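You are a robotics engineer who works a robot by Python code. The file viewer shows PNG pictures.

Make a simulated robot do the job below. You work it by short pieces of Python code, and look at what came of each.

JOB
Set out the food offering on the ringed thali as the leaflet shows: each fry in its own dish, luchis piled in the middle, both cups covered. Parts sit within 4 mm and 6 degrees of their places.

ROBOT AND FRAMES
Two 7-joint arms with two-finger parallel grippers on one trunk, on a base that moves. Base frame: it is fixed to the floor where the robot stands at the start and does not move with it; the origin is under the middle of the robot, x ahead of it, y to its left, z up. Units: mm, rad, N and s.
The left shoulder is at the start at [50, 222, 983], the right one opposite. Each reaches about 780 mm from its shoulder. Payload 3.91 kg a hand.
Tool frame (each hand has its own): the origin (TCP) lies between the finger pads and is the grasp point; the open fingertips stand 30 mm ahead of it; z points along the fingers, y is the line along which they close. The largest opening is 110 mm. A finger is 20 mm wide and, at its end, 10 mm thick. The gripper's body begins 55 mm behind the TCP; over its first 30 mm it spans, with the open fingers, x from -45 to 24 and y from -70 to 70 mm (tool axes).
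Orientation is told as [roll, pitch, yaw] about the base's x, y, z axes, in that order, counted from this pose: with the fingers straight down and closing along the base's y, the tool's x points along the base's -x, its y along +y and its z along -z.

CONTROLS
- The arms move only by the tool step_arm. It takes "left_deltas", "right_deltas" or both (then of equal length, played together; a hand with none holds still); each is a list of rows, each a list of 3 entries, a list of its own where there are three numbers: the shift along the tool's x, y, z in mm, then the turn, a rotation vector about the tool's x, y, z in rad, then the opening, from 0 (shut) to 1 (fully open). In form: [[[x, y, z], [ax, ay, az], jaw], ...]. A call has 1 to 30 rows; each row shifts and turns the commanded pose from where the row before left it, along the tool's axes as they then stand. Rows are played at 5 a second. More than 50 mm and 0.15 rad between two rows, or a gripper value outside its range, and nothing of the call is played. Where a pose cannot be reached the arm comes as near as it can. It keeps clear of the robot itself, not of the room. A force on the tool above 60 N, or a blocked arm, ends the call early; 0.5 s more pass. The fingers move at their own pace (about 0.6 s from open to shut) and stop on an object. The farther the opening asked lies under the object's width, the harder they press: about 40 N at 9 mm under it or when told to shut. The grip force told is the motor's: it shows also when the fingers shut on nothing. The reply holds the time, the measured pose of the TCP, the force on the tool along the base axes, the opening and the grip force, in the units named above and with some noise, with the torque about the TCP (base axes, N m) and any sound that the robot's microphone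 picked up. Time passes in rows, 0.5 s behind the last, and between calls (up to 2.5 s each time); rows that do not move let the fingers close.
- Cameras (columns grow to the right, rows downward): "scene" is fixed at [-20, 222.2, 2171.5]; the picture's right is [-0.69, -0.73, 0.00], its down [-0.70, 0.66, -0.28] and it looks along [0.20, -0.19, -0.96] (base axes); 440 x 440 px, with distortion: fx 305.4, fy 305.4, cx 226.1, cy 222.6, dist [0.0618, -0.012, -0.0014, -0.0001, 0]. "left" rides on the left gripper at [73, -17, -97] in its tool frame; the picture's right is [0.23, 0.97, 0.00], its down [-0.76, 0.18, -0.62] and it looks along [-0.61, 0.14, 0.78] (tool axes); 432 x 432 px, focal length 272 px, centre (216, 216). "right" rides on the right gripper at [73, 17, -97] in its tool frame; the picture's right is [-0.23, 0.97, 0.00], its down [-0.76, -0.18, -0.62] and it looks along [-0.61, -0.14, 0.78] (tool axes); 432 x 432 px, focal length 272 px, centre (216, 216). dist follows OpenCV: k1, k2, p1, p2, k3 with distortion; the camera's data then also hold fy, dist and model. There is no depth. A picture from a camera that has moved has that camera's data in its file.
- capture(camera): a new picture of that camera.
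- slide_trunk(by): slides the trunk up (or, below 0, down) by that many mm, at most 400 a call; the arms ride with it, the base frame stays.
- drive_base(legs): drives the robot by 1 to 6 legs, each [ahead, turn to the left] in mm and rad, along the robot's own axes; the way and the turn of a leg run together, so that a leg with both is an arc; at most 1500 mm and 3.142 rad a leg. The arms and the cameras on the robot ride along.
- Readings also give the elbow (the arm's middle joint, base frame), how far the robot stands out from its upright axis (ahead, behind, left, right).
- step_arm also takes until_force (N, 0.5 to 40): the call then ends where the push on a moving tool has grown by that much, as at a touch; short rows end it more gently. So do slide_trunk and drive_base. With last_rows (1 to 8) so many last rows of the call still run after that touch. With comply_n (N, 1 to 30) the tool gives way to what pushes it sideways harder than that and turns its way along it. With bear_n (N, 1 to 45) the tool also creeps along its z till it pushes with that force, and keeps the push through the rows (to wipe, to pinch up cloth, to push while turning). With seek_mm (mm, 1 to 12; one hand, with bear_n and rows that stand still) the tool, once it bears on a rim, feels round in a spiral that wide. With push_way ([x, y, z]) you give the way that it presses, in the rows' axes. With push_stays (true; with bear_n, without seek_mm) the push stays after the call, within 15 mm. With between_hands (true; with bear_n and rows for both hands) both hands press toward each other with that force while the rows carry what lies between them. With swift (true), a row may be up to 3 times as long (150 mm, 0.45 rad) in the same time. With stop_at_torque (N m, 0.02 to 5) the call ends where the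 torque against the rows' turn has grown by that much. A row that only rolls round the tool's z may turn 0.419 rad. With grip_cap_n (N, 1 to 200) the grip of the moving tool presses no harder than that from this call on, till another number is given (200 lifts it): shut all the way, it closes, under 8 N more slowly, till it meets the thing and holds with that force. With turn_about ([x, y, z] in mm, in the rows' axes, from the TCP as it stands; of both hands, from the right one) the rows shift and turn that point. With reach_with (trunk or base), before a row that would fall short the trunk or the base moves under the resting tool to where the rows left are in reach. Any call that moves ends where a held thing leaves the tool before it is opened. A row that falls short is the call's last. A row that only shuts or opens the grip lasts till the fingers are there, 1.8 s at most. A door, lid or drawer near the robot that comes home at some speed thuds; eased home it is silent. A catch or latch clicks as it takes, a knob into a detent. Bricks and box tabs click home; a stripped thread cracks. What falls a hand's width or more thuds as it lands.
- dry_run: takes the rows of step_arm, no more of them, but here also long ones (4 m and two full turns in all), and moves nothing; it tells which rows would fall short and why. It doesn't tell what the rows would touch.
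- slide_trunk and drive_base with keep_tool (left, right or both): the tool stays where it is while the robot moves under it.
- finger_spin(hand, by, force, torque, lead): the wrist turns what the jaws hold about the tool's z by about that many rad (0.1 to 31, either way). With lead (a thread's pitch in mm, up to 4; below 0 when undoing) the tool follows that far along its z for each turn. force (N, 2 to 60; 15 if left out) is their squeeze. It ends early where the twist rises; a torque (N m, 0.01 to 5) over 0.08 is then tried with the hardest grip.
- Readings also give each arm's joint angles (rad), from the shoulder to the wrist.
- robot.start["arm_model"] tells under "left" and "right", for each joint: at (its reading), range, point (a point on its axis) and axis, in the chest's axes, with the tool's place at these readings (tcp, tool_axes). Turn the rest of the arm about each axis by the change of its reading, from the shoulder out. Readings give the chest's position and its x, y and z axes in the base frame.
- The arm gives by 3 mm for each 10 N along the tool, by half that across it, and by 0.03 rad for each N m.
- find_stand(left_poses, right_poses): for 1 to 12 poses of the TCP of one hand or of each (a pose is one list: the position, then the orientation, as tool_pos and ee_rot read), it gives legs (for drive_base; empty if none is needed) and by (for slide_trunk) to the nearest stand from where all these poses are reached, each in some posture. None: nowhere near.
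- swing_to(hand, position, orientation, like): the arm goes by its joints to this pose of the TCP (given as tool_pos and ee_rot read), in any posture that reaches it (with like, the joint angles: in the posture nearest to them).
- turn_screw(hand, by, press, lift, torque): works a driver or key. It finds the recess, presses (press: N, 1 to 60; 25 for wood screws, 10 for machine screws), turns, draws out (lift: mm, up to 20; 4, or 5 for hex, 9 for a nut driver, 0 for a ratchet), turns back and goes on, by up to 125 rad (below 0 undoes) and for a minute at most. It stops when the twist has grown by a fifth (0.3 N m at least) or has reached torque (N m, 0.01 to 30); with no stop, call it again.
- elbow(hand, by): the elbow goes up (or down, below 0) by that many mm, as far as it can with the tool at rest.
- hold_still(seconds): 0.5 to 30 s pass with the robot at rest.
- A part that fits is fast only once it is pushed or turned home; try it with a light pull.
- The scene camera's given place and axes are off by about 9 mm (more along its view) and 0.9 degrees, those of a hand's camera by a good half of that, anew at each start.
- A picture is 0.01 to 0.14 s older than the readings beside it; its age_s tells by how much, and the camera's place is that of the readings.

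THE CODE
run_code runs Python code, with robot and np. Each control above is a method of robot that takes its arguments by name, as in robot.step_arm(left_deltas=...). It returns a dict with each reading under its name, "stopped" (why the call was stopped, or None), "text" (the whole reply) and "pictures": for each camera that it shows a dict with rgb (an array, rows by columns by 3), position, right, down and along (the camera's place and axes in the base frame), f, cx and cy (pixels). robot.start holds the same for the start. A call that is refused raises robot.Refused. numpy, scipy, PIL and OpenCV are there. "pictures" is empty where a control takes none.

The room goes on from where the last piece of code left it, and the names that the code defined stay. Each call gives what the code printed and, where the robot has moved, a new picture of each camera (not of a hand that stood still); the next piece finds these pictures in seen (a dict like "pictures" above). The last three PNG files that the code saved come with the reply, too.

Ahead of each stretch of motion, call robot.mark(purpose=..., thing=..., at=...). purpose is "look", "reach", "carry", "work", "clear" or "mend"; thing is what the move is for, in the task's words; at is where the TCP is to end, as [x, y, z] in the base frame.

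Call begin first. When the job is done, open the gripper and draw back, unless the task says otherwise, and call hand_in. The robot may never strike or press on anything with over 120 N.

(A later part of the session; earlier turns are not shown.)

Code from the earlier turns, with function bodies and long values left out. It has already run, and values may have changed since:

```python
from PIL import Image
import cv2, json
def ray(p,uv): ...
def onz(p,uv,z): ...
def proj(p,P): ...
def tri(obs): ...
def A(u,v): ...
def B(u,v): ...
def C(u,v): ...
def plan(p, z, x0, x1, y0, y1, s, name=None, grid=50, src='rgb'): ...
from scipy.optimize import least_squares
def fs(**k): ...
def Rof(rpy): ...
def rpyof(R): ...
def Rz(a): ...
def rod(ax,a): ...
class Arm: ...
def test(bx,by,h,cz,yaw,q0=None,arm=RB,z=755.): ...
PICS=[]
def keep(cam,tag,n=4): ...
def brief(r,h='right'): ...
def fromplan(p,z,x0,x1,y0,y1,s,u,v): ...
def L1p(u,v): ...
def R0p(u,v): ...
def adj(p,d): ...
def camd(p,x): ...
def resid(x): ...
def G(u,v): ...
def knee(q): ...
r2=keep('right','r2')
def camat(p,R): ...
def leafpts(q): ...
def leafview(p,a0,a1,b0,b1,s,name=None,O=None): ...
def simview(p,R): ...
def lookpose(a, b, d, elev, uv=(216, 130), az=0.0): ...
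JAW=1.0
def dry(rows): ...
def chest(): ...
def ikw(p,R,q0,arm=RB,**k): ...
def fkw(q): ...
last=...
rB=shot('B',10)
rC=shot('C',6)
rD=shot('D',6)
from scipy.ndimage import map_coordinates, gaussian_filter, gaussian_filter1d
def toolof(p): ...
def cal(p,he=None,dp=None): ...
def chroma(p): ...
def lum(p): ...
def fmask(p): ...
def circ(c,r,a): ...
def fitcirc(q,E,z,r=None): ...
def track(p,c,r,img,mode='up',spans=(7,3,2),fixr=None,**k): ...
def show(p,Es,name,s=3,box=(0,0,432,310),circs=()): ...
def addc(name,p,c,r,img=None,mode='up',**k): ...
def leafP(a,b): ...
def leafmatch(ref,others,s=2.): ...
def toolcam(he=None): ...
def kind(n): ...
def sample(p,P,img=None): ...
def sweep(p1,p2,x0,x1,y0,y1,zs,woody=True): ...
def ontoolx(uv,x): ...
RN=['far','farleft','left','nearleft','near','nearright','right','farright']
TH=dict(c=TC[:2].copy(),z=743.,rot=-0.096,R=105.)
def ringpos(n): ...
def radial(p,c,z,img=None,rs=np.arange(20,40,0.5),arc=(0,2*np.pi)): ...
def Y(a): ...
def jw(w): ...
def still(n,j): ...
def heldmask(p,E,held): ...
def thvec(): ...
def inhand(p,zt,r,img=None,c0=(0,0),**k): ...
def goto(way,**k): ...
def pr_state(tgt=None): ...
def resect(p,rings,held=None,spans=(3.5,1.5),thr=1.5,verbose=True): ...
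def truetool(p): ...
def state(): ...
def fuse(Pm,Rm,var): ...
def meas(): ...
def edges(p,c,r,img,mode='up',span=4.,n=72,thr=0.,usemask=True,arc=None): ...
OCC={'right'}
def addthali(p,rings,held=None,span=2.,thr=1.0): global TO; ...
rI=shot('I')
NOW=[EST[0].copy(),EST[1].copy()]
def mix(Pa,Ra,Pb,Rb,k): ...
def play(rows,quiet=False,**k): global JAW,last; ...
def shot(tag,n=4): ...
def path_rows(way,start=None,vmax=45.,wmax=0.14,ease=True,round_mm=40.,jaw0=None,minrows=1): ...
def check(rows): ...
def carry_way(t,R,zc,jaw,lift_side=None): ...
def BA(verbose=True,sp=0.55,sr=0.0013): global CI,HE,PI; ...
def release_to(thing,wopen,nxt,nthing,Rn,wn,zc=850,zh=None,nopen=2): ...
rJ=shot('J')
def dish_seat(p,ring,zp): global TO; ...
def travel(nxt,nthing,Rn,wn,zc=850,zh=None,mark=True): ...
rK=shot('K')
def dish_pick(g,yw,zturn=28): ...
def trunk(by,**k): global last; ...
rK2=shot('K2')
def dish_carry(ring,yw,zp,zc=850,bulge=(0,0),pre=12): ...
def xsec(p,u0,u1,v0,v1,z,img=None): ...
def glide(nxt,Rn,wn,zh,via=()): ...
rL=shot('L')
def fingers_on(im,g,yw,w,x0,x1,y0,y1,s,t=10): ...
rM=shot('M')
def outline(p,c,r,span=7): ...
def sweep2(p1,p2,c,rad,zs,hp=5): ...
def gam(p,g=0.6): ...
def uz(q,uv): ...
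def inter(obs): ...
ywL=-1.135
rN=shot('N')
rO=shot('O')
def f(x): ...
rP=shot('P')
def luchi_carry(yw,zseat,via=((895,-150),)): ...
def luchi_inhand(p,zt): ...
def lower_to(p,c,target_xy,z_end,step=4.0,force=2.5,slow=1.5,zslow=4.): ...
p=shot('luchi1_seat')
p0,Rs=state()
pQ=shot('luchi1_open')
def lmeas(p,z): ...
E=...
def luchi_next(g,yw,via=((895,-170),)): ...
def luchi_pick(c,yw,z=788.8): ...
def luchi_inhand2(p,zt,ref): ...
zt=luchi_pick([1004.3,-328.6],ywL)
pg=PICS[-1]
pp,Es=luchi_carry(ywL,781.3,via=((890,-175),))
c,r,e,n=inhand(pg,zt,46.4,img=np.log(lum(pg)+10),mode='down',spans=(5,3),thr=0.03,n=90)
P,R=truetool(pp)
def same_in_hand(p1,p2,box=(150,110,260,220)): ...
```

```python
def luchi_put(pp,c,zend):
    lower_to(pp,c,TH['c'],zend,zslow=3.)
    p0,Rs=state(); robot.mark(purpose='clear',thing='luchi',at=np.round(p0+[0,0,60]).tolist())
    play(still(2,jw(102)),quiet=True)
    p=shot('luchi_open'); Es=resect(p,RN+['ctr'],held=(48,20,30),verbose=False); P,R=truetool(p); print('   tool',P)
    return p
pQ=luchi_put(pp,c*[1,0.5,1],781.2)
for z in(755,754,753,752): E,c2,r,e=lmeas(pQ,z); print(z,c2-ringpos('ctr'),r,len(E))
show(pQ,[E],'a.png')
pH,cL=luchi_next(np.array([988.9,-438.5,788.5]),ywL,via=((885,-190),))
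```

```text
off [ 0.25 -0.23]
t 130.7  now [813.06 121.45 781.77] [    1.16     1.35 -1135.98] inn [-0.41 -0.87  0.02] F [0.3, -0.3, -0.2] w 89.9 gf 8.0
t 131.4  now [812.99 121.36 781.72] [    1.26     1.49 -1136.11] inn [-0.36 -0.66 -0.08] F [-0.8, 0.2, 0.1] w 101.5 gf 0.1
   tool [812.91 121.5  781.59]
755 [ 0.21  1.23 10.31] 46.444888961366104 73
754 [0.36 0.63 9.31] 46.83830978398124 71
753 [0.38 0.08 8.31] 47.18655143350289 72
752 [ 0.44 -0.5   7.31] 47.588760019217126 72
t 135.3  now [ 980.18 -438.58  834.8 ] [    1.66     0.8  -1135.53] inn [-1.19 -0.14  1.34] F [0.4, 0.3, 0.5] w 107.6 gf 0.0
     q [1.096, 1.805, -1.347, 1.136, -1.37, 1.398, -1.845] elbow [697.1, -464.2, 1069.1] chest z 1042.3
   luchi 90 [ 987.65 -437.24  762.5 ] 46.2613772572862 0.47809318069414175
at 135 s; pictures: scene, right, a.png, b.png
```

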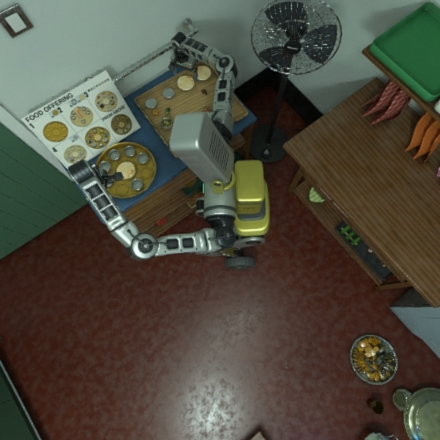

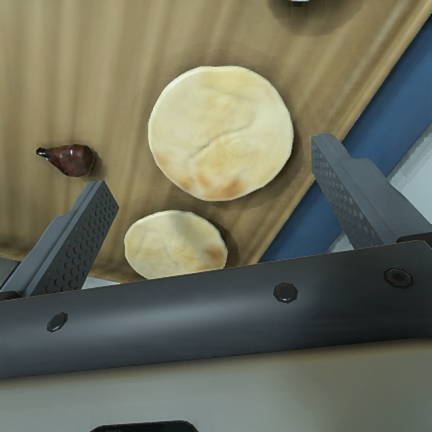

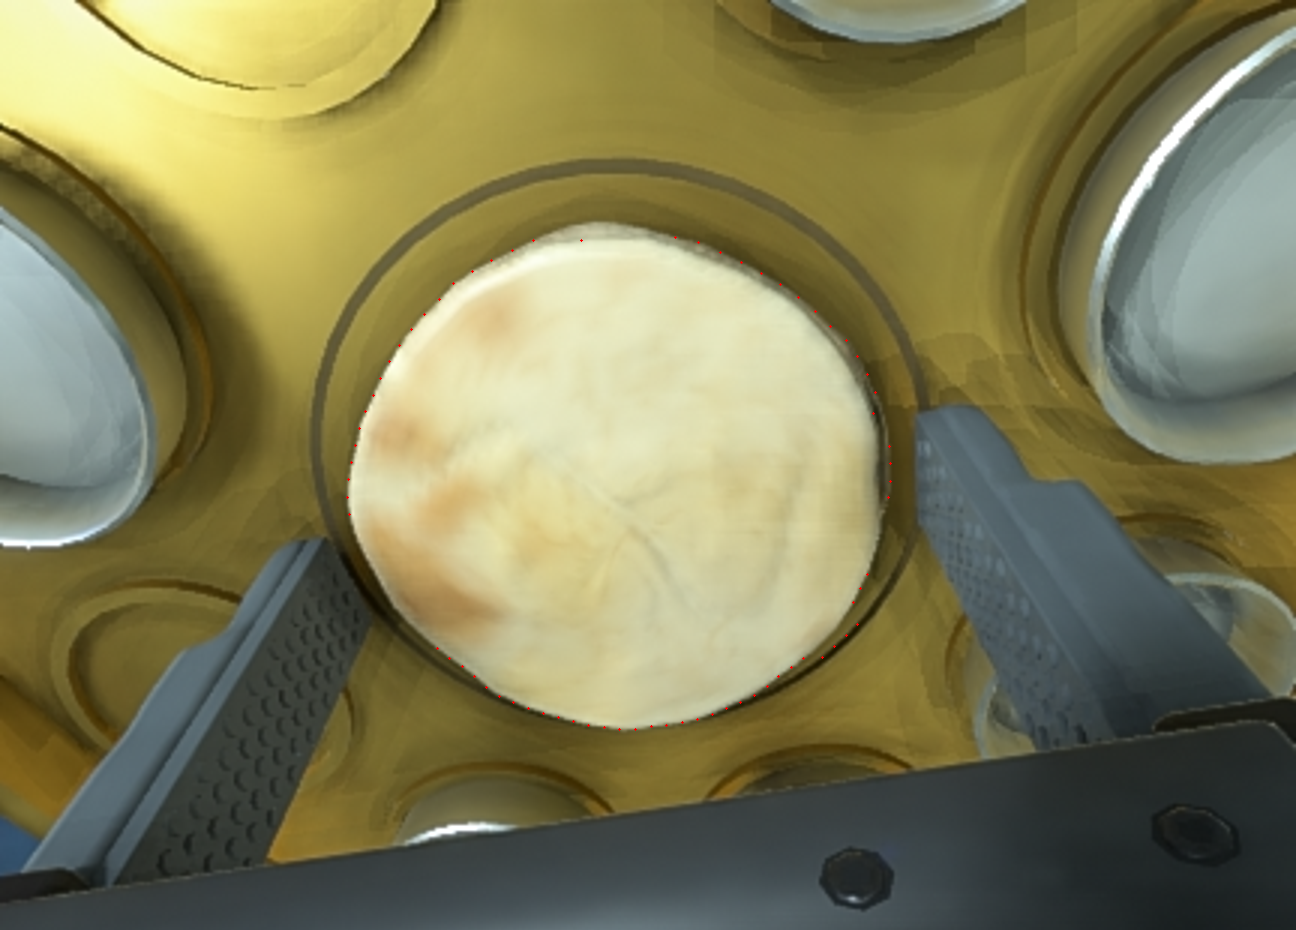

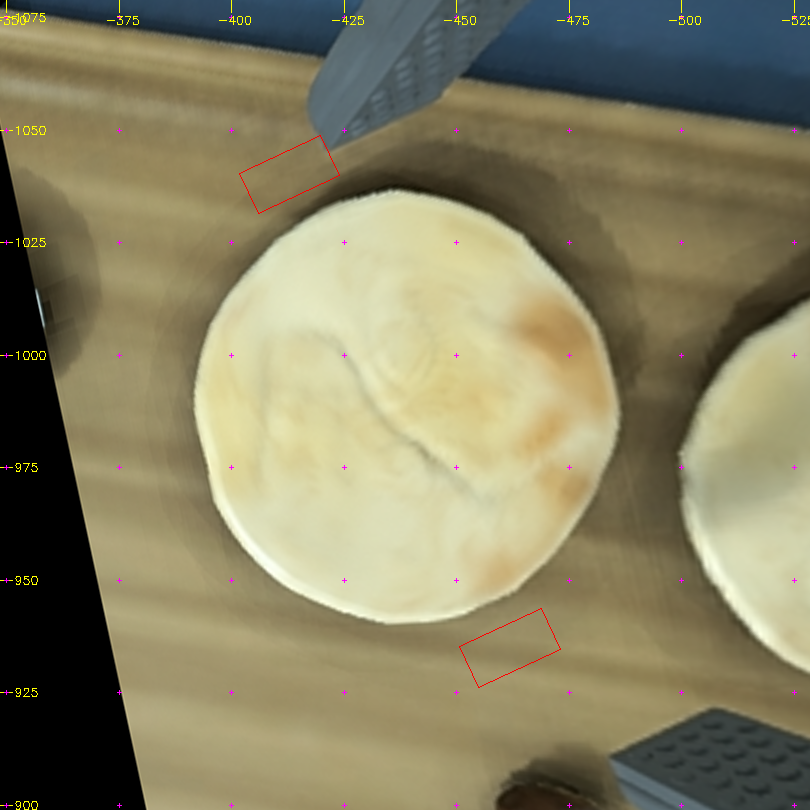

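```python
zt=luchi_pick(cL[:2]+[0.3,-0.3],ywL); pg=PICS[-1]
c,r,e,n=inhand(pg,zt,46.4,img=np.log(lum(pg)+10),mode='down',spans=(5,3),thr=0.03,n=90)
pp,Es=luchi_carry(ywL,787.7,via=((880,-190),))
sh=same_in_hand(pg,pp); print('shift in hand px',sh)
assert abs(sh[0])<=1 and abs(sh[1])<=1
pQ=luchi_put(pp,c*[1,0.5,1],787.6); show(pQ,[],'a.png')
print('drop px',same_in_hand(pp,pQ))
pH,cL=luchi_next(np.array([972.5,-545.5,788.5]),ywL,via=((870,-200),))
```

```text
t 138.2  now [ 987.62 -437.68  788.63] [    2.8     -0.7  -1135.55] inn [-0.56 -0.23 -0.29] F [0.2, -1.2, -0.1] w 91.9 gf 6.2
   in hand (array([-0.21, -0.6 , 26.03]), np.float64(46.298015177901405), np.float64(0.23247469719238723), 70)
t 142.5  now [813.24 122.32 801.02] [    2.37    -0.66 -1135.29] inn [-0.49  1.16 -1.13] F [0.1, 0.6, 0.2] w 91.9 gf 6.8
     q [1.26, 0.627, -1.237, 1.391, -1.848, 1.667, -0.459] elbow [785.1, -166.2, 970.6] chest z 1039.9
   resect luchi_pre [('farleft', 'out', 19), ('nearleft', 'out', 8), ('near', 'out', 19), ('nearright', 'in', 7), ('nearright', 'out', 10), ('ctr', 'c', 28)] dp [ 0.13 -0.66 -0.65] [ 0.49 -1.45 -1.12] cost 9.6
shift in hand px (np.int64(0), np.int64(0), 0.98)
   off [-0.18 -0.23]
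t 144.0  now [813.11 122.12 788.11] [    3.1     -0.67 -1135.49] inn [-0.8  -0.05 -0.92] F [0.5, 0.3, 0.0] w 91.9 gf 5.9
t 144.8  now [813.06 122.09 787.96] [    3.44    -0.77 -1135.59] inn [-0.55 -0.09 -0.79] F [0.2, -0.9, 0.3] w 102.1 gf 0.0
   tool [813.19 121.5  788.16]
drop px (np.int64(0), np.int64(-2), 0.98)
t 149.1  now [ 964.86 -545.9   834.6 ] [    1.38     2.7  -1133.06] inn [ 0.6  -0.66  0.99] F [-0.3, -0.6, -0.7] w 106.4 gf 0.0
     q [1.068, 1.838, -1.454, 0.824, -1.218, 1.393, -2.211] elbow [687.5, -469.8, 1067.9] chest z 1039.8
   luchi 90 [ 972.1  -546.65  762.5 ] 46.07539801327418 0.4871103521238993
at 149 s; pictures: scene, right, a.png, b.png
```

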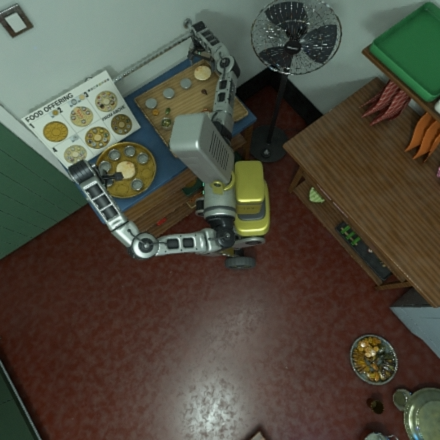

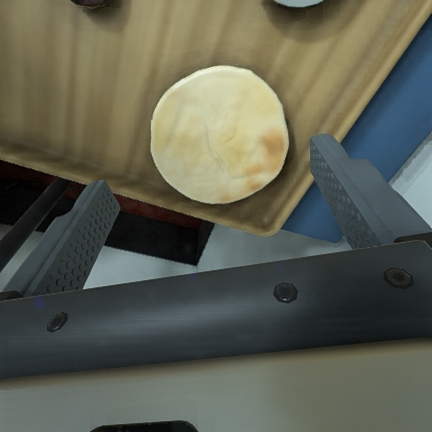

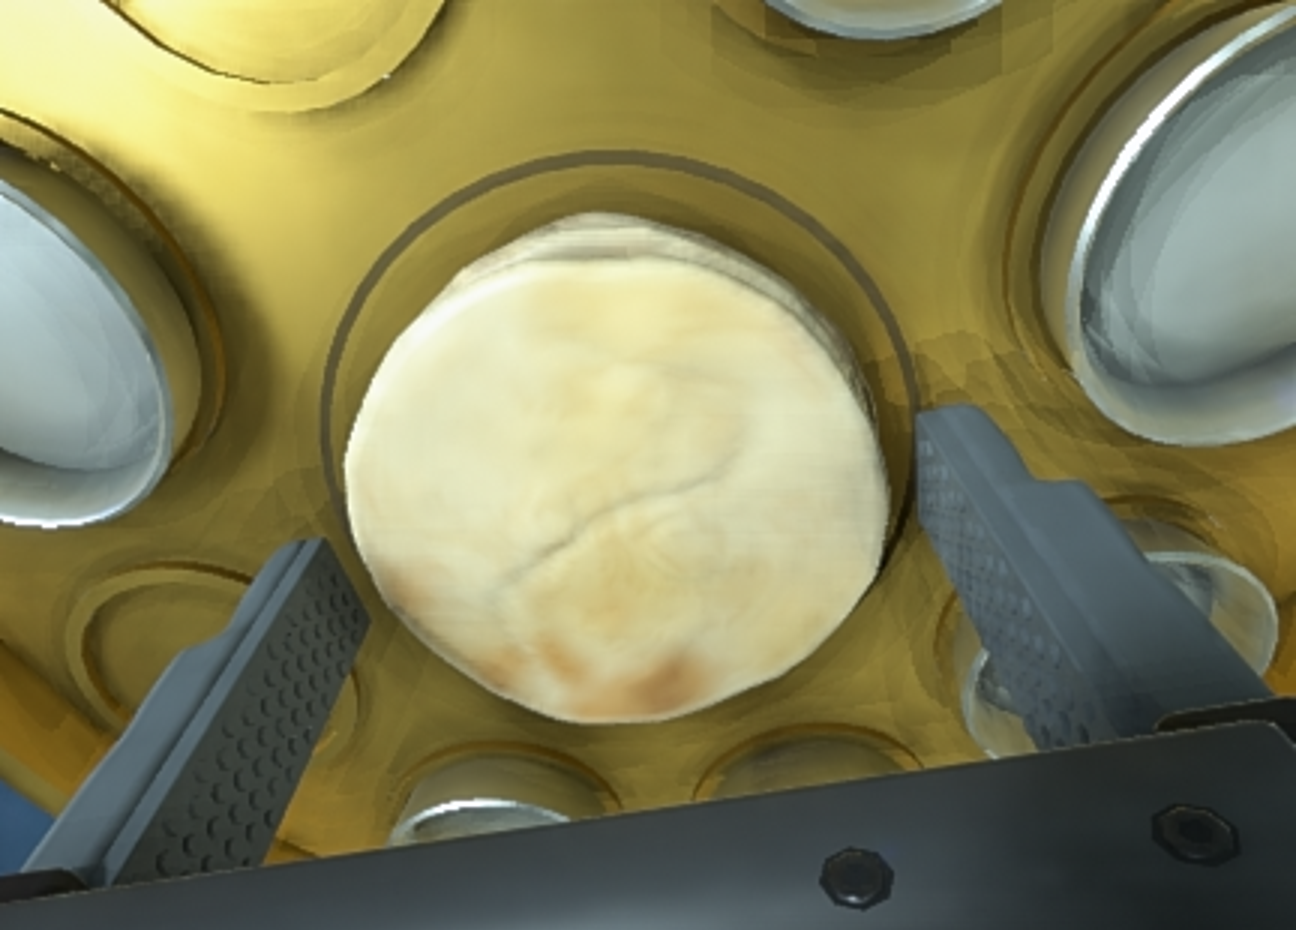

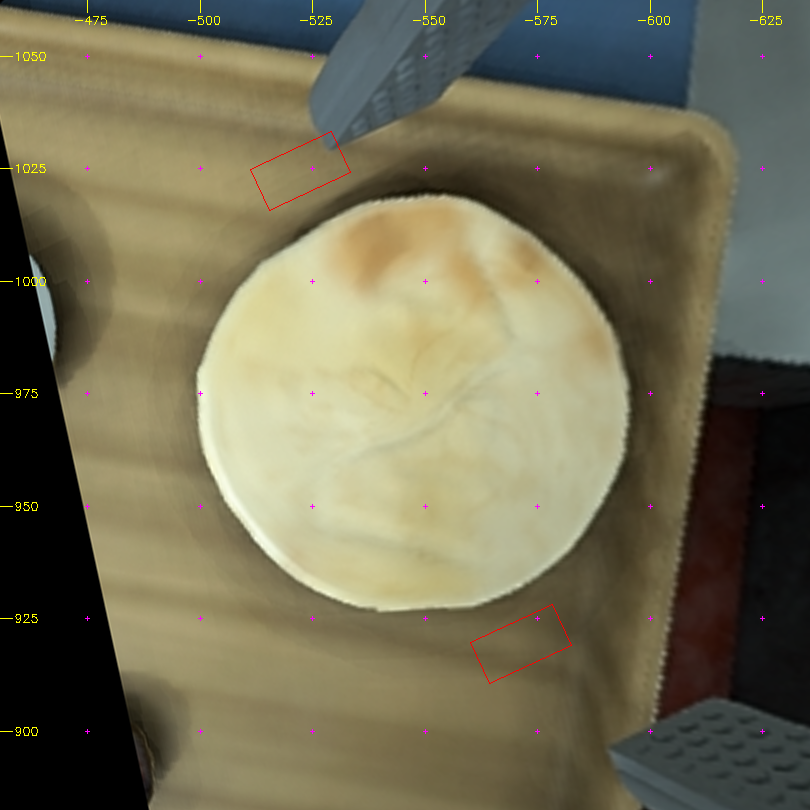

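```python
zt=luchi_pick(cL[:2]+[0.2,-0.3],ywL); pg=PICS[-1]
c,r,e,n=inhand(pg,zt,46.4,img=np.log(lum(pg)+10),mode='down',spans=(5,3),thr=0.03,n=90)
pp,Es=luchi_carry(ywL,794,via=((865,-200),))
sh=same_in_hand(pg,pp); print('shift in hand px',sh)
assert abs(sh[0])<=1 and abs(sh[1])<=1
pQ=luchi_put(pp,c*[1,0.5,1],793.5); show(pQ,[],'a.png')
print('drop px',same_in_hand(pp,pQ))
```

```text
t 152.1  now [ 972.51 -547.06  789.53] [   -0.81    -0.15 -1136.03] inn [ 0.36 -0.18  1.22] F [0.3, 0.6, -0.5] w 88.4 gf 9.9
   in hand (array([ 1.42,  0.45, 26.93]), np.float64(46.34618371534792), np.float64(0.42967865918418013), 56)
t 156.9  now [813.74 121.7  806.76] [   -1.09    -1.05 -1136.16] inn [ 0.36  0.11 -2.06] F [0.3, -0.9, -0.6] w 88.4 gf 10.0
     q [1.243, 0.62, -1.189, 1.389, -1.868, 1.702, -0.469] elbow [783.7, -164.5, 964.0] chest z 1039.8
   resect luchi_pre [('farleft', 'out', 19), ('nearleft', 'out', 8), ('near', 'out', 18), ('nearright', 'in', 8), ('nearright', 'out', 10), ('ctr', 'c', 28)] dp [ 0.29 -0.33 -1.06] [ 0.28 -1.19 -1.08] cost 7.5
shift in hand px (np.int64(0), np.int64(0), 0.97)
   off [0.17 1.1 ]
t 158.4  now [813.55 120.27 794.81] [   -0.78    -0.37 -1136.34] inn [ 0.16 -0.47 -0.79] F [-0.4, -0.5, -0.9] w 88.4 gf 9.8
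t 159.2  now [813.62 120.17 794.67] [   -0.82    -0.97 -1136.51] inn [ 0.22 -0.46 -0.69] F [0.1, 1.0, 0.8] w 102.3 gf 0.0
   tool [813.9  119.93 793.36]
drop px (np.int64(0), np.int64(-1), 0.98)
at 159 s; pictures: scene, right, a.png
```

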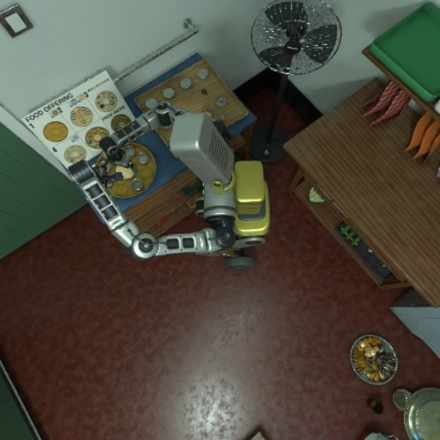

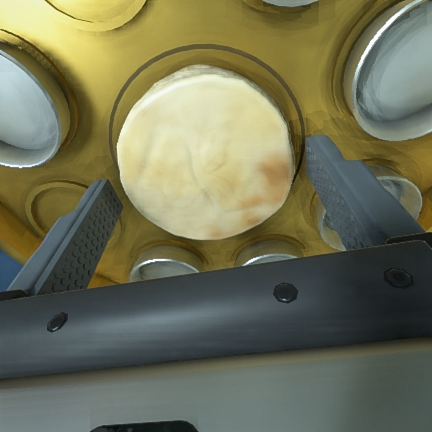

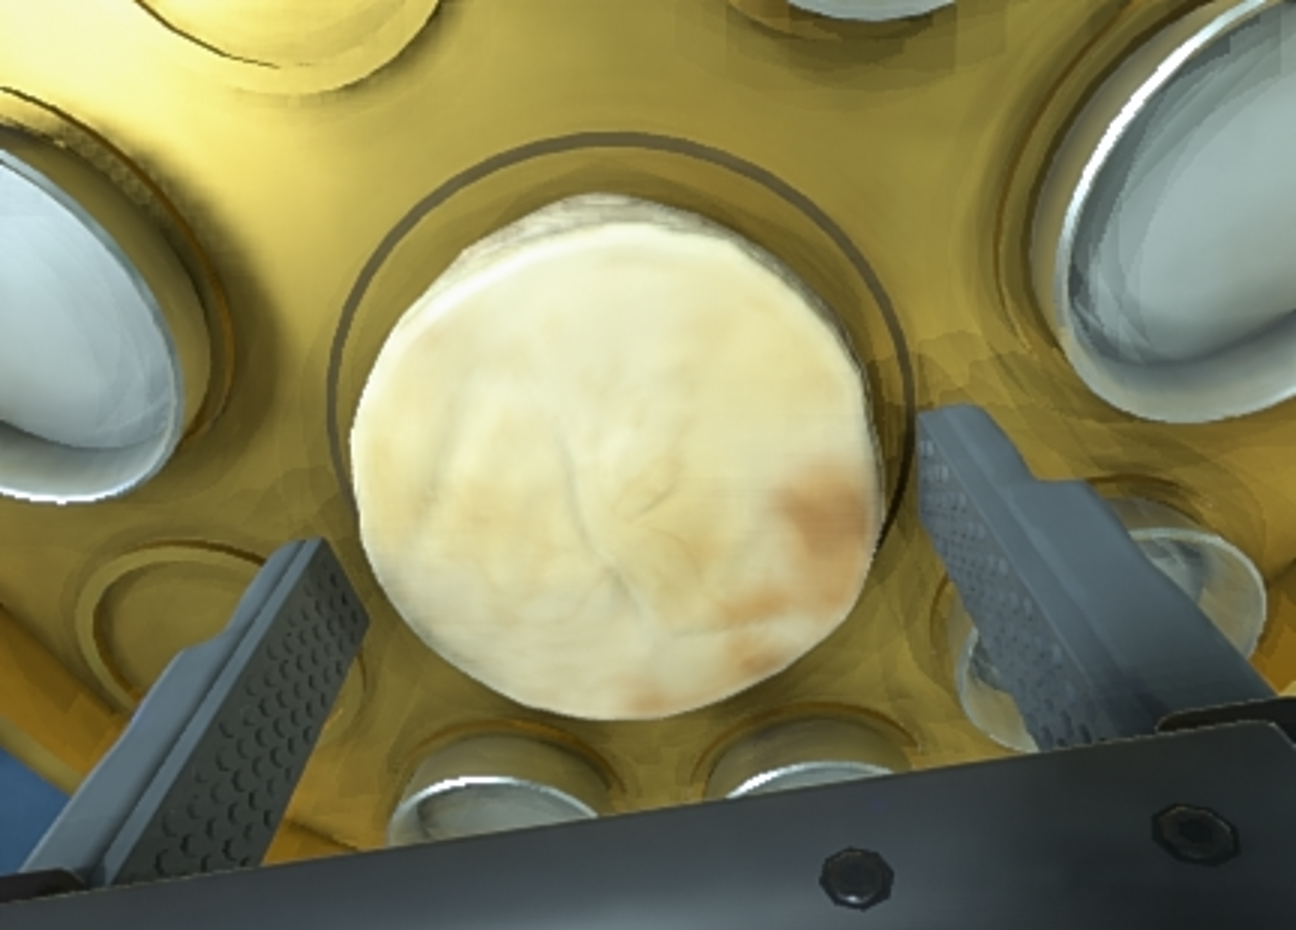

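```python
sL=9.; LV=leafview(cal(rB),280,400,0,120,sL)
LVf=LV.astype(float); gL=LVf.mean(2)
# centres of the eight places in the drawing
def ring_fit(c,r,mode):
    for _ in range(3):
        a=np.linspace(0,2*np.pi,72,endpoint=False); s=np.arange(-12,12.1,0.25); P=[]
        for t in a:
            d=np.array([np.cos(t),np.sin(t)]); pts=c+(r+s)[:,None]*d; v=map_coordinates(gL,[pts[:,1],pts[:,0]],order=1); P.append(pts[np.argmin(gaussian_filter1d(v,8))])
        P=np.array(P); res=least_squares(lambda x:np.linalg.norm(P-x[:2],axis=1)-x[2],[*c,r],loss='soft_l1'); c,r=res.x[:2],res.x[2]
    return c,r
c0,r0_=ring_fit(np.array([520.,520]),170,0)
Minv=None; pts=[]
for k,n in enumerate(RN):
    a=k*np.pi/4; c,r=ring_fit(c0+314*np.array([-np.sin(a),-np.cos(a)]),86,0); pts.append(c)
pts=np.array(pts+[c0]); mod=np.array([[np.cos(k*np.pi/4),np.sin(k*np.pi/4)] for k in range(8)]+[[0,0]])*TH['R']
Hh,_=cv2.findHomography(mod,pts); print(np.round(cv2.perspectiveTransform(mod[None],Hh)[0]-pts,1).ravel(), r0_)
def drawing(n,s=8,half=32):
    """leaflet's top view round a place, in world axes (up=+x, left=+y)"""
    W=int(2*half*s); yy,xx=np.meshgrid(half-(np.arange(W)+.5)/s,half-(np.arange(W)+.5)/s)
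    w=np.stack([xx.ravel(),yy.ravel()],1)@Rz(TH['rot'])[:2,:2]+mod[RN.index(n)]
    uv=cv2.perspectiveTransform(w[None],Hh)[0].astype(np.float32)
    im=cv2.remap(LV,uv[:,0].reshape(W,W),uv[:,1].reshape(W,W),cv2.INTER_CUBIC).astype(float)
    bg=np.percentile(im[...,2],90); return np.clip(im*215/bg,0,255).astype(np.uint8)
FR={'green':dict(ring='right',c=[932,-251]),'yellow':dict(ring='farright',c=[967,-200]),'red':dict(ring='farleft',c=[746,-159]),'purple':dict(ring='left',c=[884,-476]),'pale':dict(ring='far',c=[702,-441]),'sweet':dict(ring='near',c=[768,-221])}
def tile(p,c,z,s=5,half=32):
    im=plan(cal(p),z,c[0]-half,c[0]+half,c[1]-half,c[1]+half,s,None,0); im=im[:int(2*half*s),:int(2*half*s)]
    im=np.ascontiguousarray(np.pad(im,((0,int(2*half*s)-im.shape[0]),(0,int(2*half*s)-im.shape[1]),(0,0))))
    q=cal(p)['position']-np.r_[c[:2],z]; cv2.putText(im,'%s az%.0f el%.0f'%(p['tag'],np.degrees(np.arctan2(q[1],q[0])),np.degrees(np.arctan2(q[2],np.hypot(*q[:2])))),(3,14),0,0.45,(255,255,0),1)
    cv2.drawMarker(im,(im.shape[1]//2,im.shape[0]//2),(255,0,255),cv2.MARKER_CROSS,7,1); return im
hov=[p for p in PICS if p['tag']=='Lhover']
FV={'green':[r2,rC,rN,rP],'yellow':[r2,rC,rN,rO],'red':[rC,r2,rC,rC],'purple':[rD,rI,hov[1],rJ],'pale':[rI,rK2,rL,rM],'sweet':[rC,rK2,rK,rC]}
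for k,names in enumerate((('green','yellow','red'),('purple','pale','sweet'))):
    Image.fromarray(np.vstack([np.hstack([drawing(FR[n]['ring'],4.5)]+[tile(p,FR[n]['c'],753,4.5) for p in FV[n]]) for n in names])).save('ab'[k]+'.png')
```

```text
[-10.8  -3.3  14.9   1.1  -5.8   3.3  -8.9  -1.7   3.7  -7.7   6.9   3.2  -8.9   4.3   4.1  -5.2   4.7   6.1] 176.07061402803166
at 159 s; pictures: a.png, b.png
```

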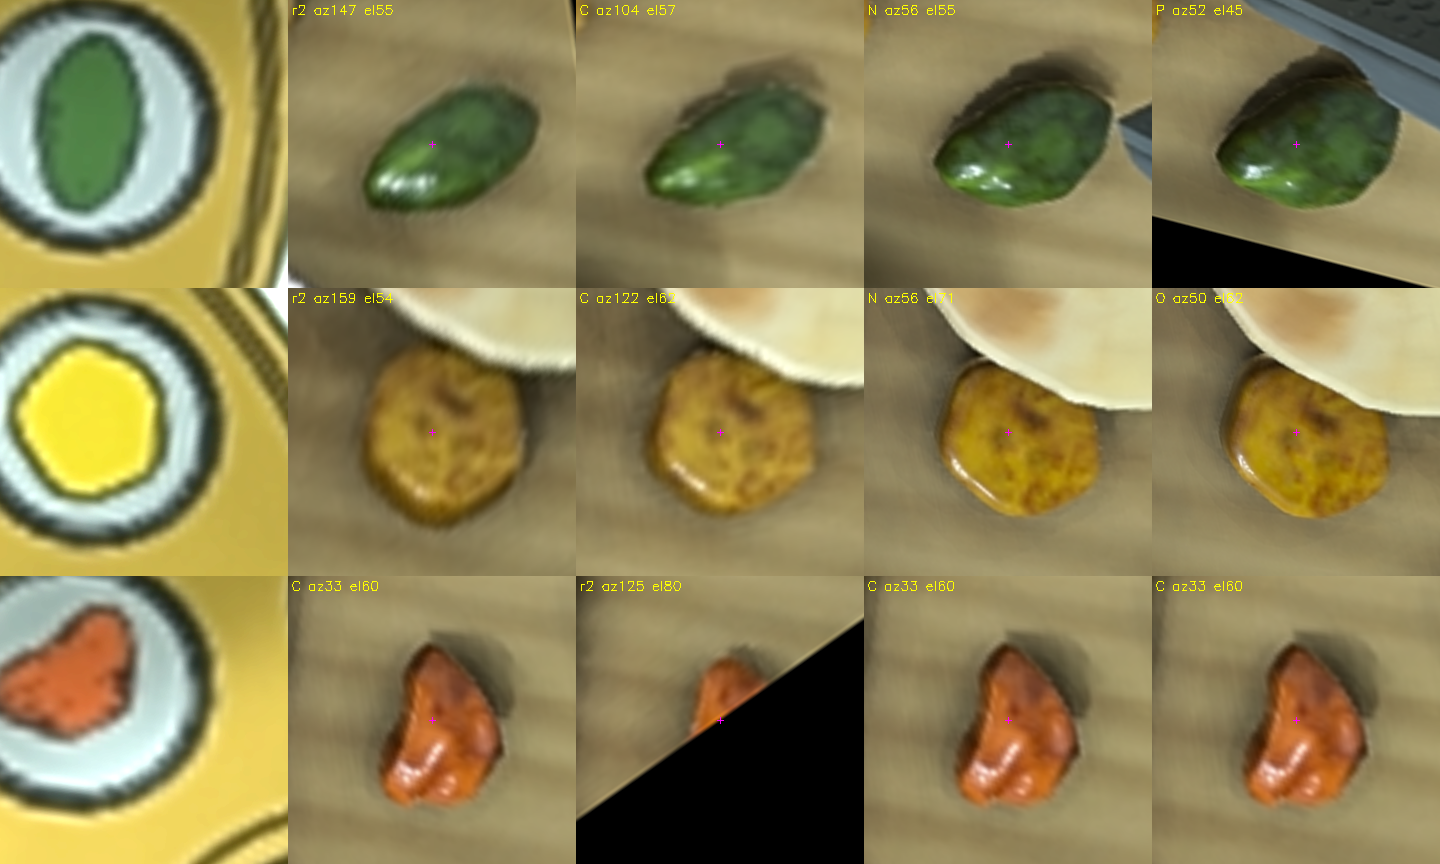

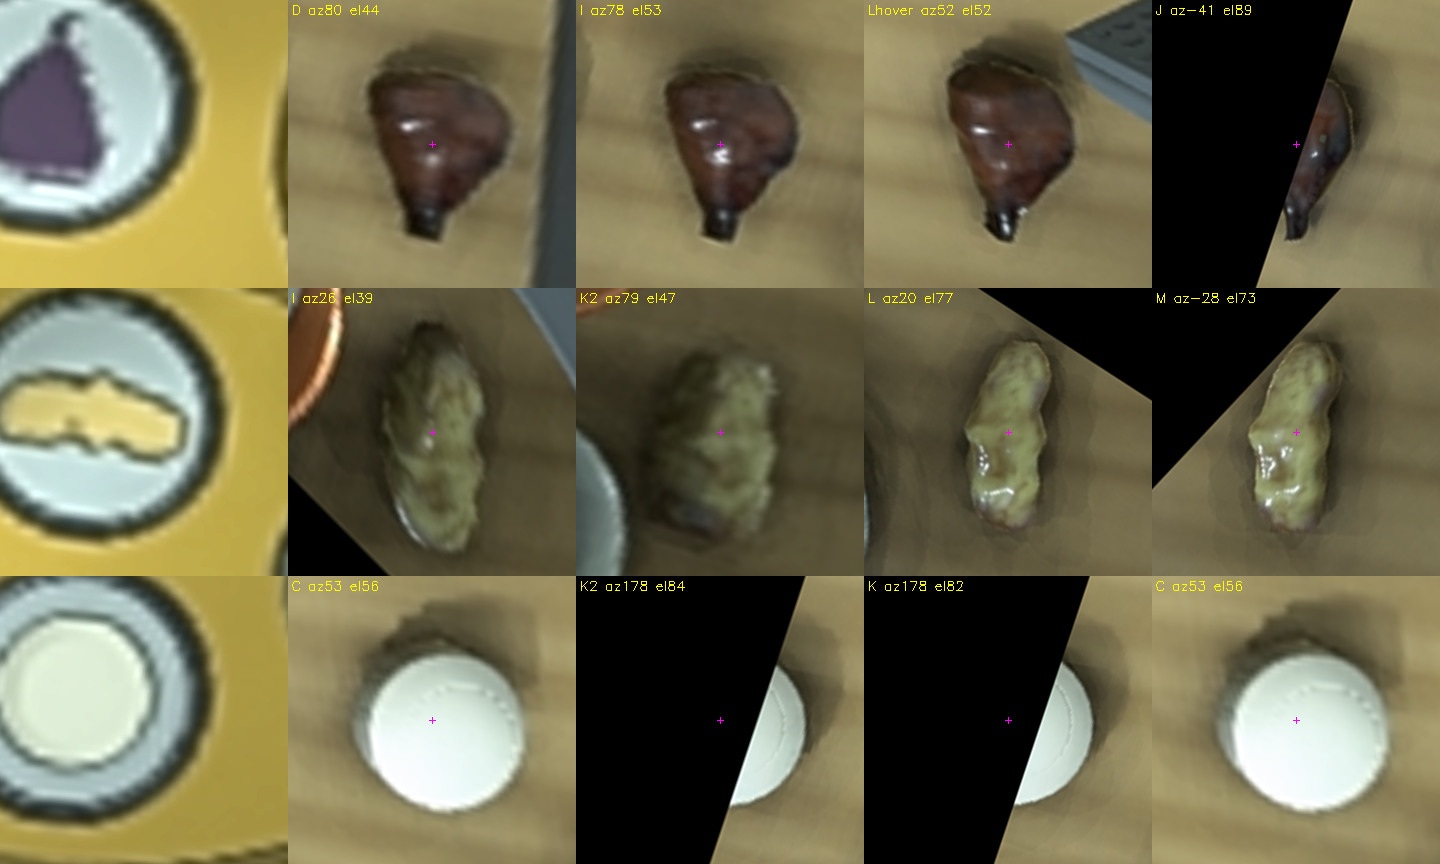

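```python
LV=leafview(rB,280,400,0,120,sL); gL=LV.astype(float).mean(2)
c0,r0_=ring_fit(np.array([520.,520]),170,0); pts=[]
for k,n in enumerate(RN):
    a=k*np.pi/4; c,r=ring_fit(c0+314*np.array([-np.sin(a),-np.cos(a)]),86,0); pts.append(c)
pts=np.array(pts+[c0]); Hh,_=cv2.findHomography(mod,pts); print(np.round(cv2.perspectiveTransform(mod[None],Hh)[0]-pts,1).ravel(), r0_)
def gridded(im,s,half=32):
    im=np.ascontiguousarray(im)
    for d in np.arange(-30,31,10):
        for e in np.arange(-30,31,10): cv2.drawMarker(im,(int((half+d)*s),int((half+e)*s)),(255,0,255),cv2.MARKER_CROSS,9 if d==e==0 else 3,1)
    return im
Image.fromarray(np.vstack([np.hstack([gridded(drawing(FR[n]['ring'],7),7) for n in names]) for names in(('green','yellow','red'),('purple','pale','sweet'))])).save('a.png')
# heights by stereo
zs=np.arange(746,772,0.5)
for n,prs in(('yellow',((rC,rN),(r2,rO),(rN,rO))),('green',((rC,rN),(r2,rP),(r2,rC))),('purple',((rD,rI),(rI,hov[1]))),('pale',((rL,rM),(rI,rM)))):
    c={'yellow':[966,-201],'green':[932,-256],'purple':[888,-478],'pale':[700,-440]}[n]
    print(n,[sweep2(a,b,c,7,zs) for a,b in prs])
leafview(cal(rB),135,280,5,125,9,'b.png')
```

```text
[ 0.1  0.  -0.  -0.   0.2 -0.2 -0.2  0.1  0.4 -0.  -0.1 -0.1  0.  -0.   0.1 -0.  -0.5  0.2] 168.0233060979833
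yellow [(np.float64(762.0), np.float64(0.5)), (np.float64(758.0), np.float64(0.55)), (np.float64(748.5), np.float64(0.7))]
green [(np.float64(761.0), np.float64(0.73)), (np.float64(754.0), np.float64(0.46)), (np.float64(755.5), np.float64(0.49))]
purple [(np.float64(752.5), np.float64(0.77)), (np.float64(761.0), np.float64(0.3))]
pale [(np.float64(759.5), np.float64(0.79)), (np.float64(760.5), np.float64(0.47))]
at 159 s; pictures: a.png, b.png
```

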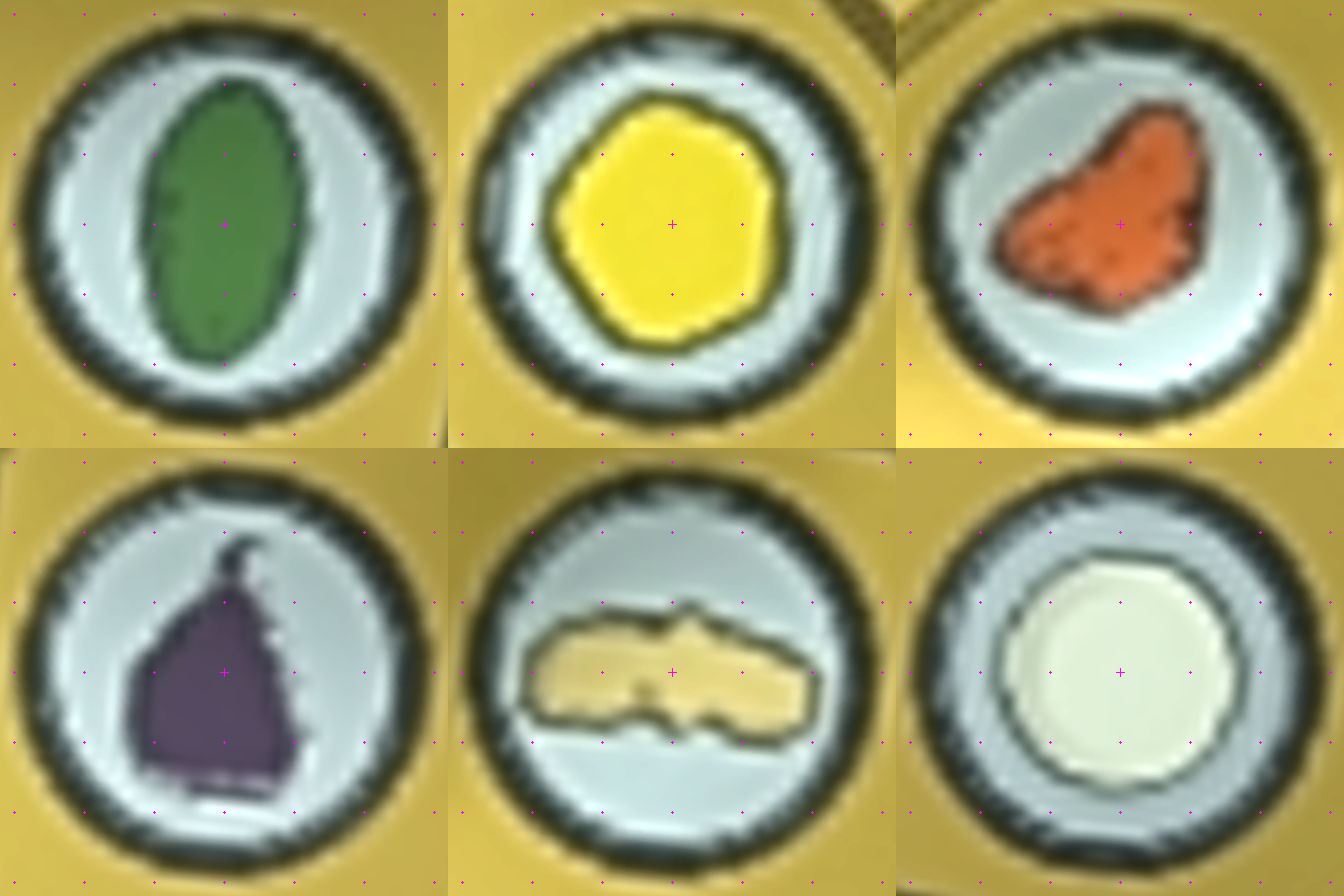

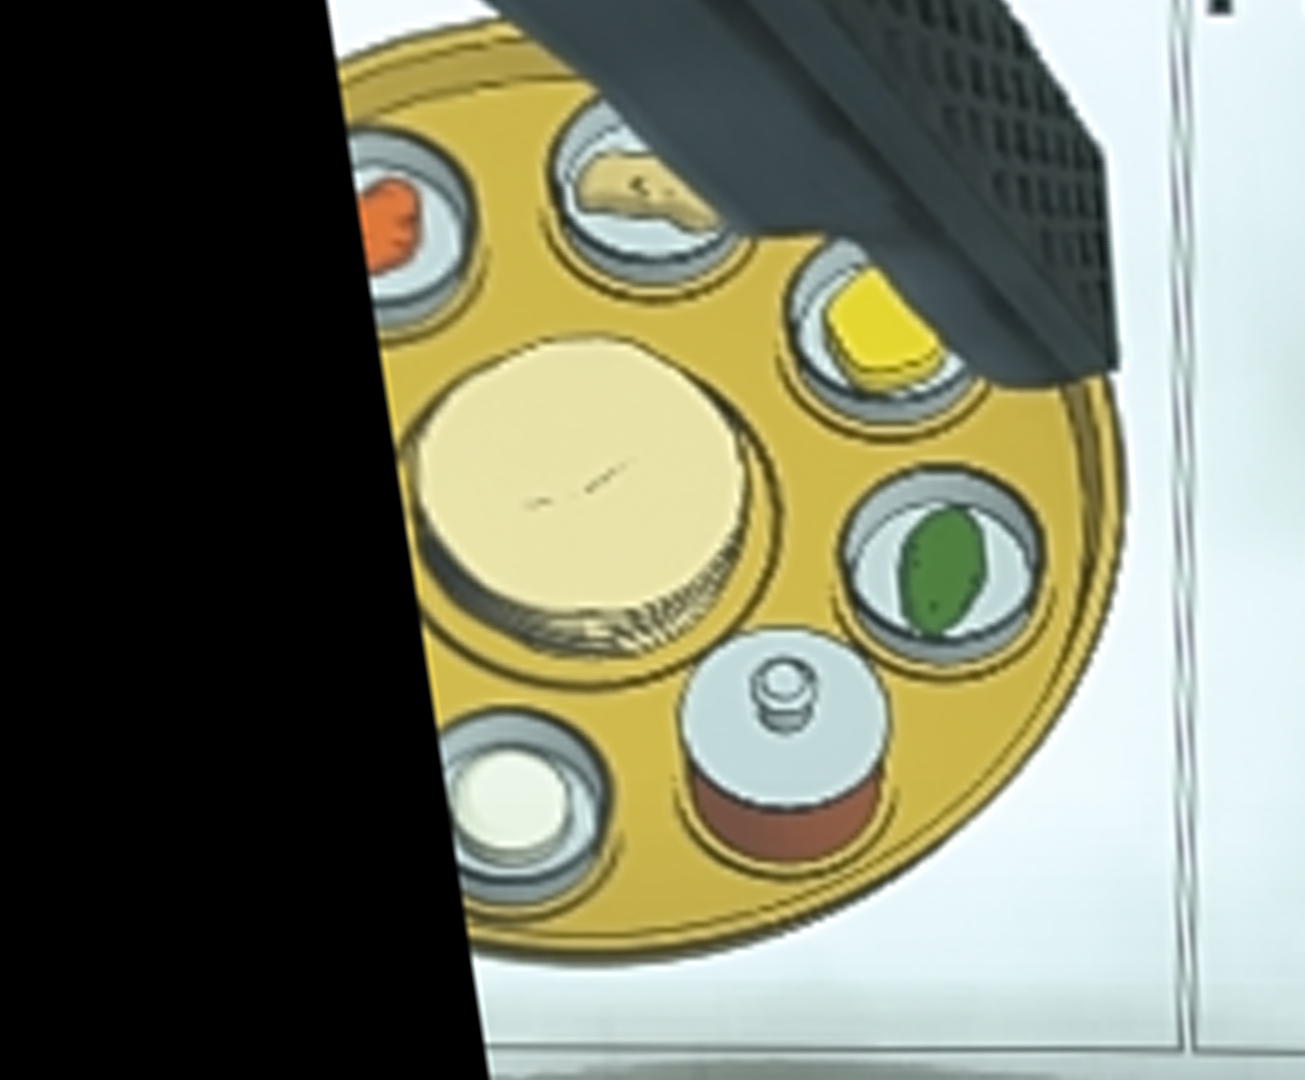

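```python
ywC=-0.98; g=np.array([862.4,-194.6,795.])
travel(g,'steel cup',Y(ywC),72,zc=852,zh=856)
rQ=shot('Q')
E=addc('cupS',rQ,[862.4,-194.6,782.9],29.4,thr=.015,spans=(5,2))
show(rQ,[E],'a.png')
Image.fromarray(np.hstack([tile(rQ,FR[n]['c'],755,6) for n in('green','yellow','red')])).save('b.png')
```

```text
t 161.9  now [ 862.73 -194.83  856.42] [  -0.06    1.85 -978.01] inn [ 0.55 -0.39  0.7 ] F [-0.3, -0.1, 0.1] w 73.5 gf 0.0
     q [1.049, 1.689, -1.066, 1.957, -1.518, 1.534, -1.047] elbow [719.9, -444.5, 1053.5] chest z 1039.8
cupS Q 72 [ 861.69 -194.32  782.9 ] r 28.95 e 0.16
at 162 s; pictures: scene, right, a.png, b.png
```

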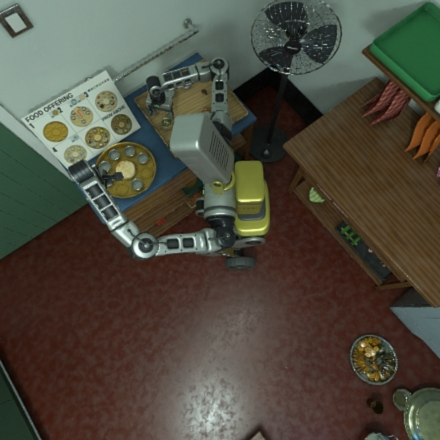

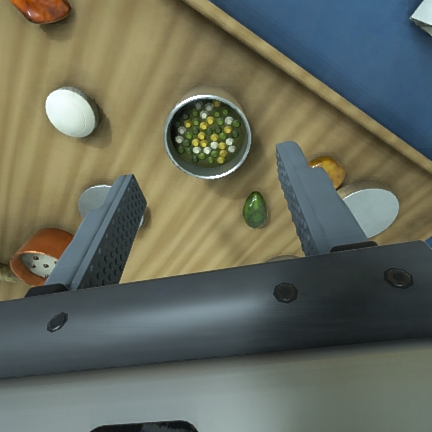

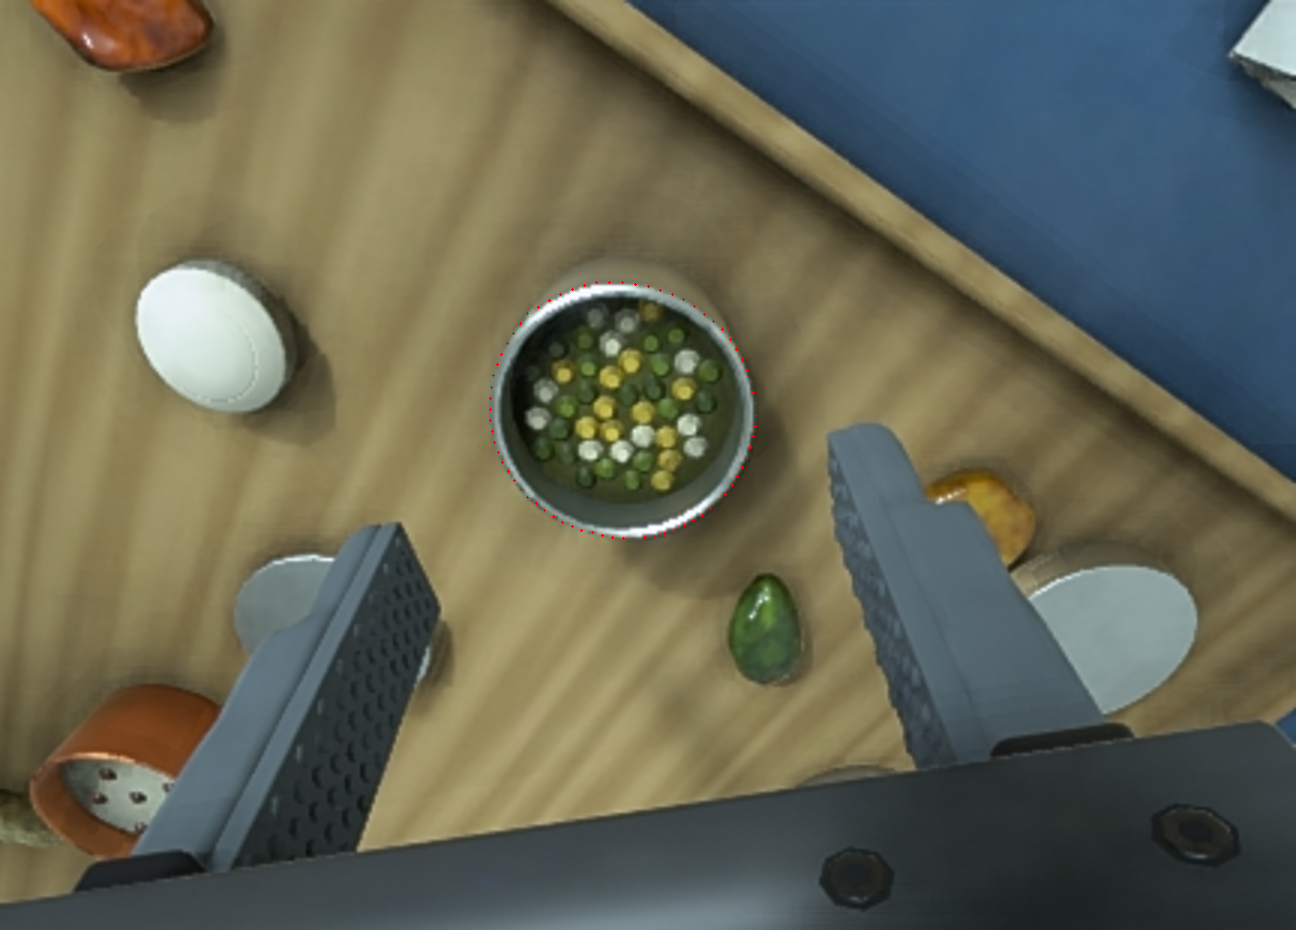

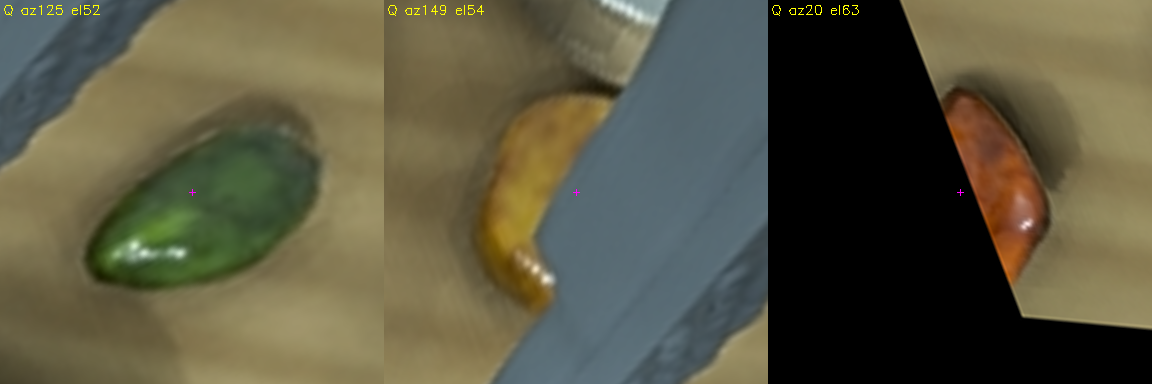

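```python
def cup_pick(c,yw,thing,z=794.):
    g=np.r_[c[:2],z]; robot.mark(purpose='reach',thing=thing,at=np.round(g).tolist())
    rows,_=path_rows([(g+[0,0,30],Y(yw),jw(72)),(g,Y(yw),jw(72))],vmax=28,round_mm=14); check(rows)
    play(rows+still(2,jw(46)),grip_cap_n=16,quiet=True)
    assert 50<last['right_width']<60 and not last['stopped']
    return NOW[0][2],shot('cupgrip')
def cup_carry(ring,yw,zp,thing,zc=855):
    t=np.r_[ringpos(ring)[:2],zp-1.9]; robot.mark(purpose='carry',thing=thing,at=np.round(t).tolist())
    rows,ps=path_rows(carry_way(t+[0,0,12],Y(yw),zc,JAW),round_mm=38,vmax=38); check(rows); play(rows)
    p=shot(ring+'_pre'); Es=resect(p,RN+['ctr'],held=(31,10,50)); return p,Es
zp,pg=cup_pick([861.7,-194.4],ywC,'steel cup')
zt=zp-782.9; cg=inhand(pg,zt,29.2,thr=.015,spans=(5,2)); print(cg)
pp,Es=cup_carry('nearleft',-0.92,zp,'steel cup')
c,r,e,n=inhand(pp,zt,29.2,thr=.015,spans=(5,2)); P,R=truetool(pp); print(c,r,e,n,P+R@c-ringpos('nearleft'),same_in_hand(pg,pp,(160,140,250,230)))
show(pp,Es,'a.png',circs=[(P+R@c,r)])
```

```text
t 164.7  now [ 861.78 -193.97  793.13] [  -0.96    0.34 -977.75] inn [ 0.13  0.71 -1.45] F [-0.2, 0.0, 0.1] w 55.9 gf 13.7
(array([ 0.32,  0.31, 10.23]), np.float64(28.801741164194805), np.float64(0.09550324278622568), 45)
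t 168.5  now [749.13 202.01 801.65] [  -0.95   -1.7  -921.11] inn [ 0.97  0.7  -2.64] F [0.1, 0.2, -1.2] w 55.9 gf 13.5
     q [1.312, 0.34, -1.293, 1.199, -1.868, 1.658, -0.569] elbow [753.7, -86.8, 971.3] chest z 1040.7
   resect nearleft_pre [('left', 'out', 13), ('nearleft', 'out', 12), ('near', 'out', 11)] dp [ 0.77  0.13 -1.43] [ 0.38 -0.18  0.66] cost 3.5
[ 0.44  0.15 10.23] 28.81979603553175 0.08772845723954426 46 [ 1.27  1.03 45.27] (np.int64(0), np.int64(0), 0.98)
at 169 s; pictures: scene, right, a.png
```

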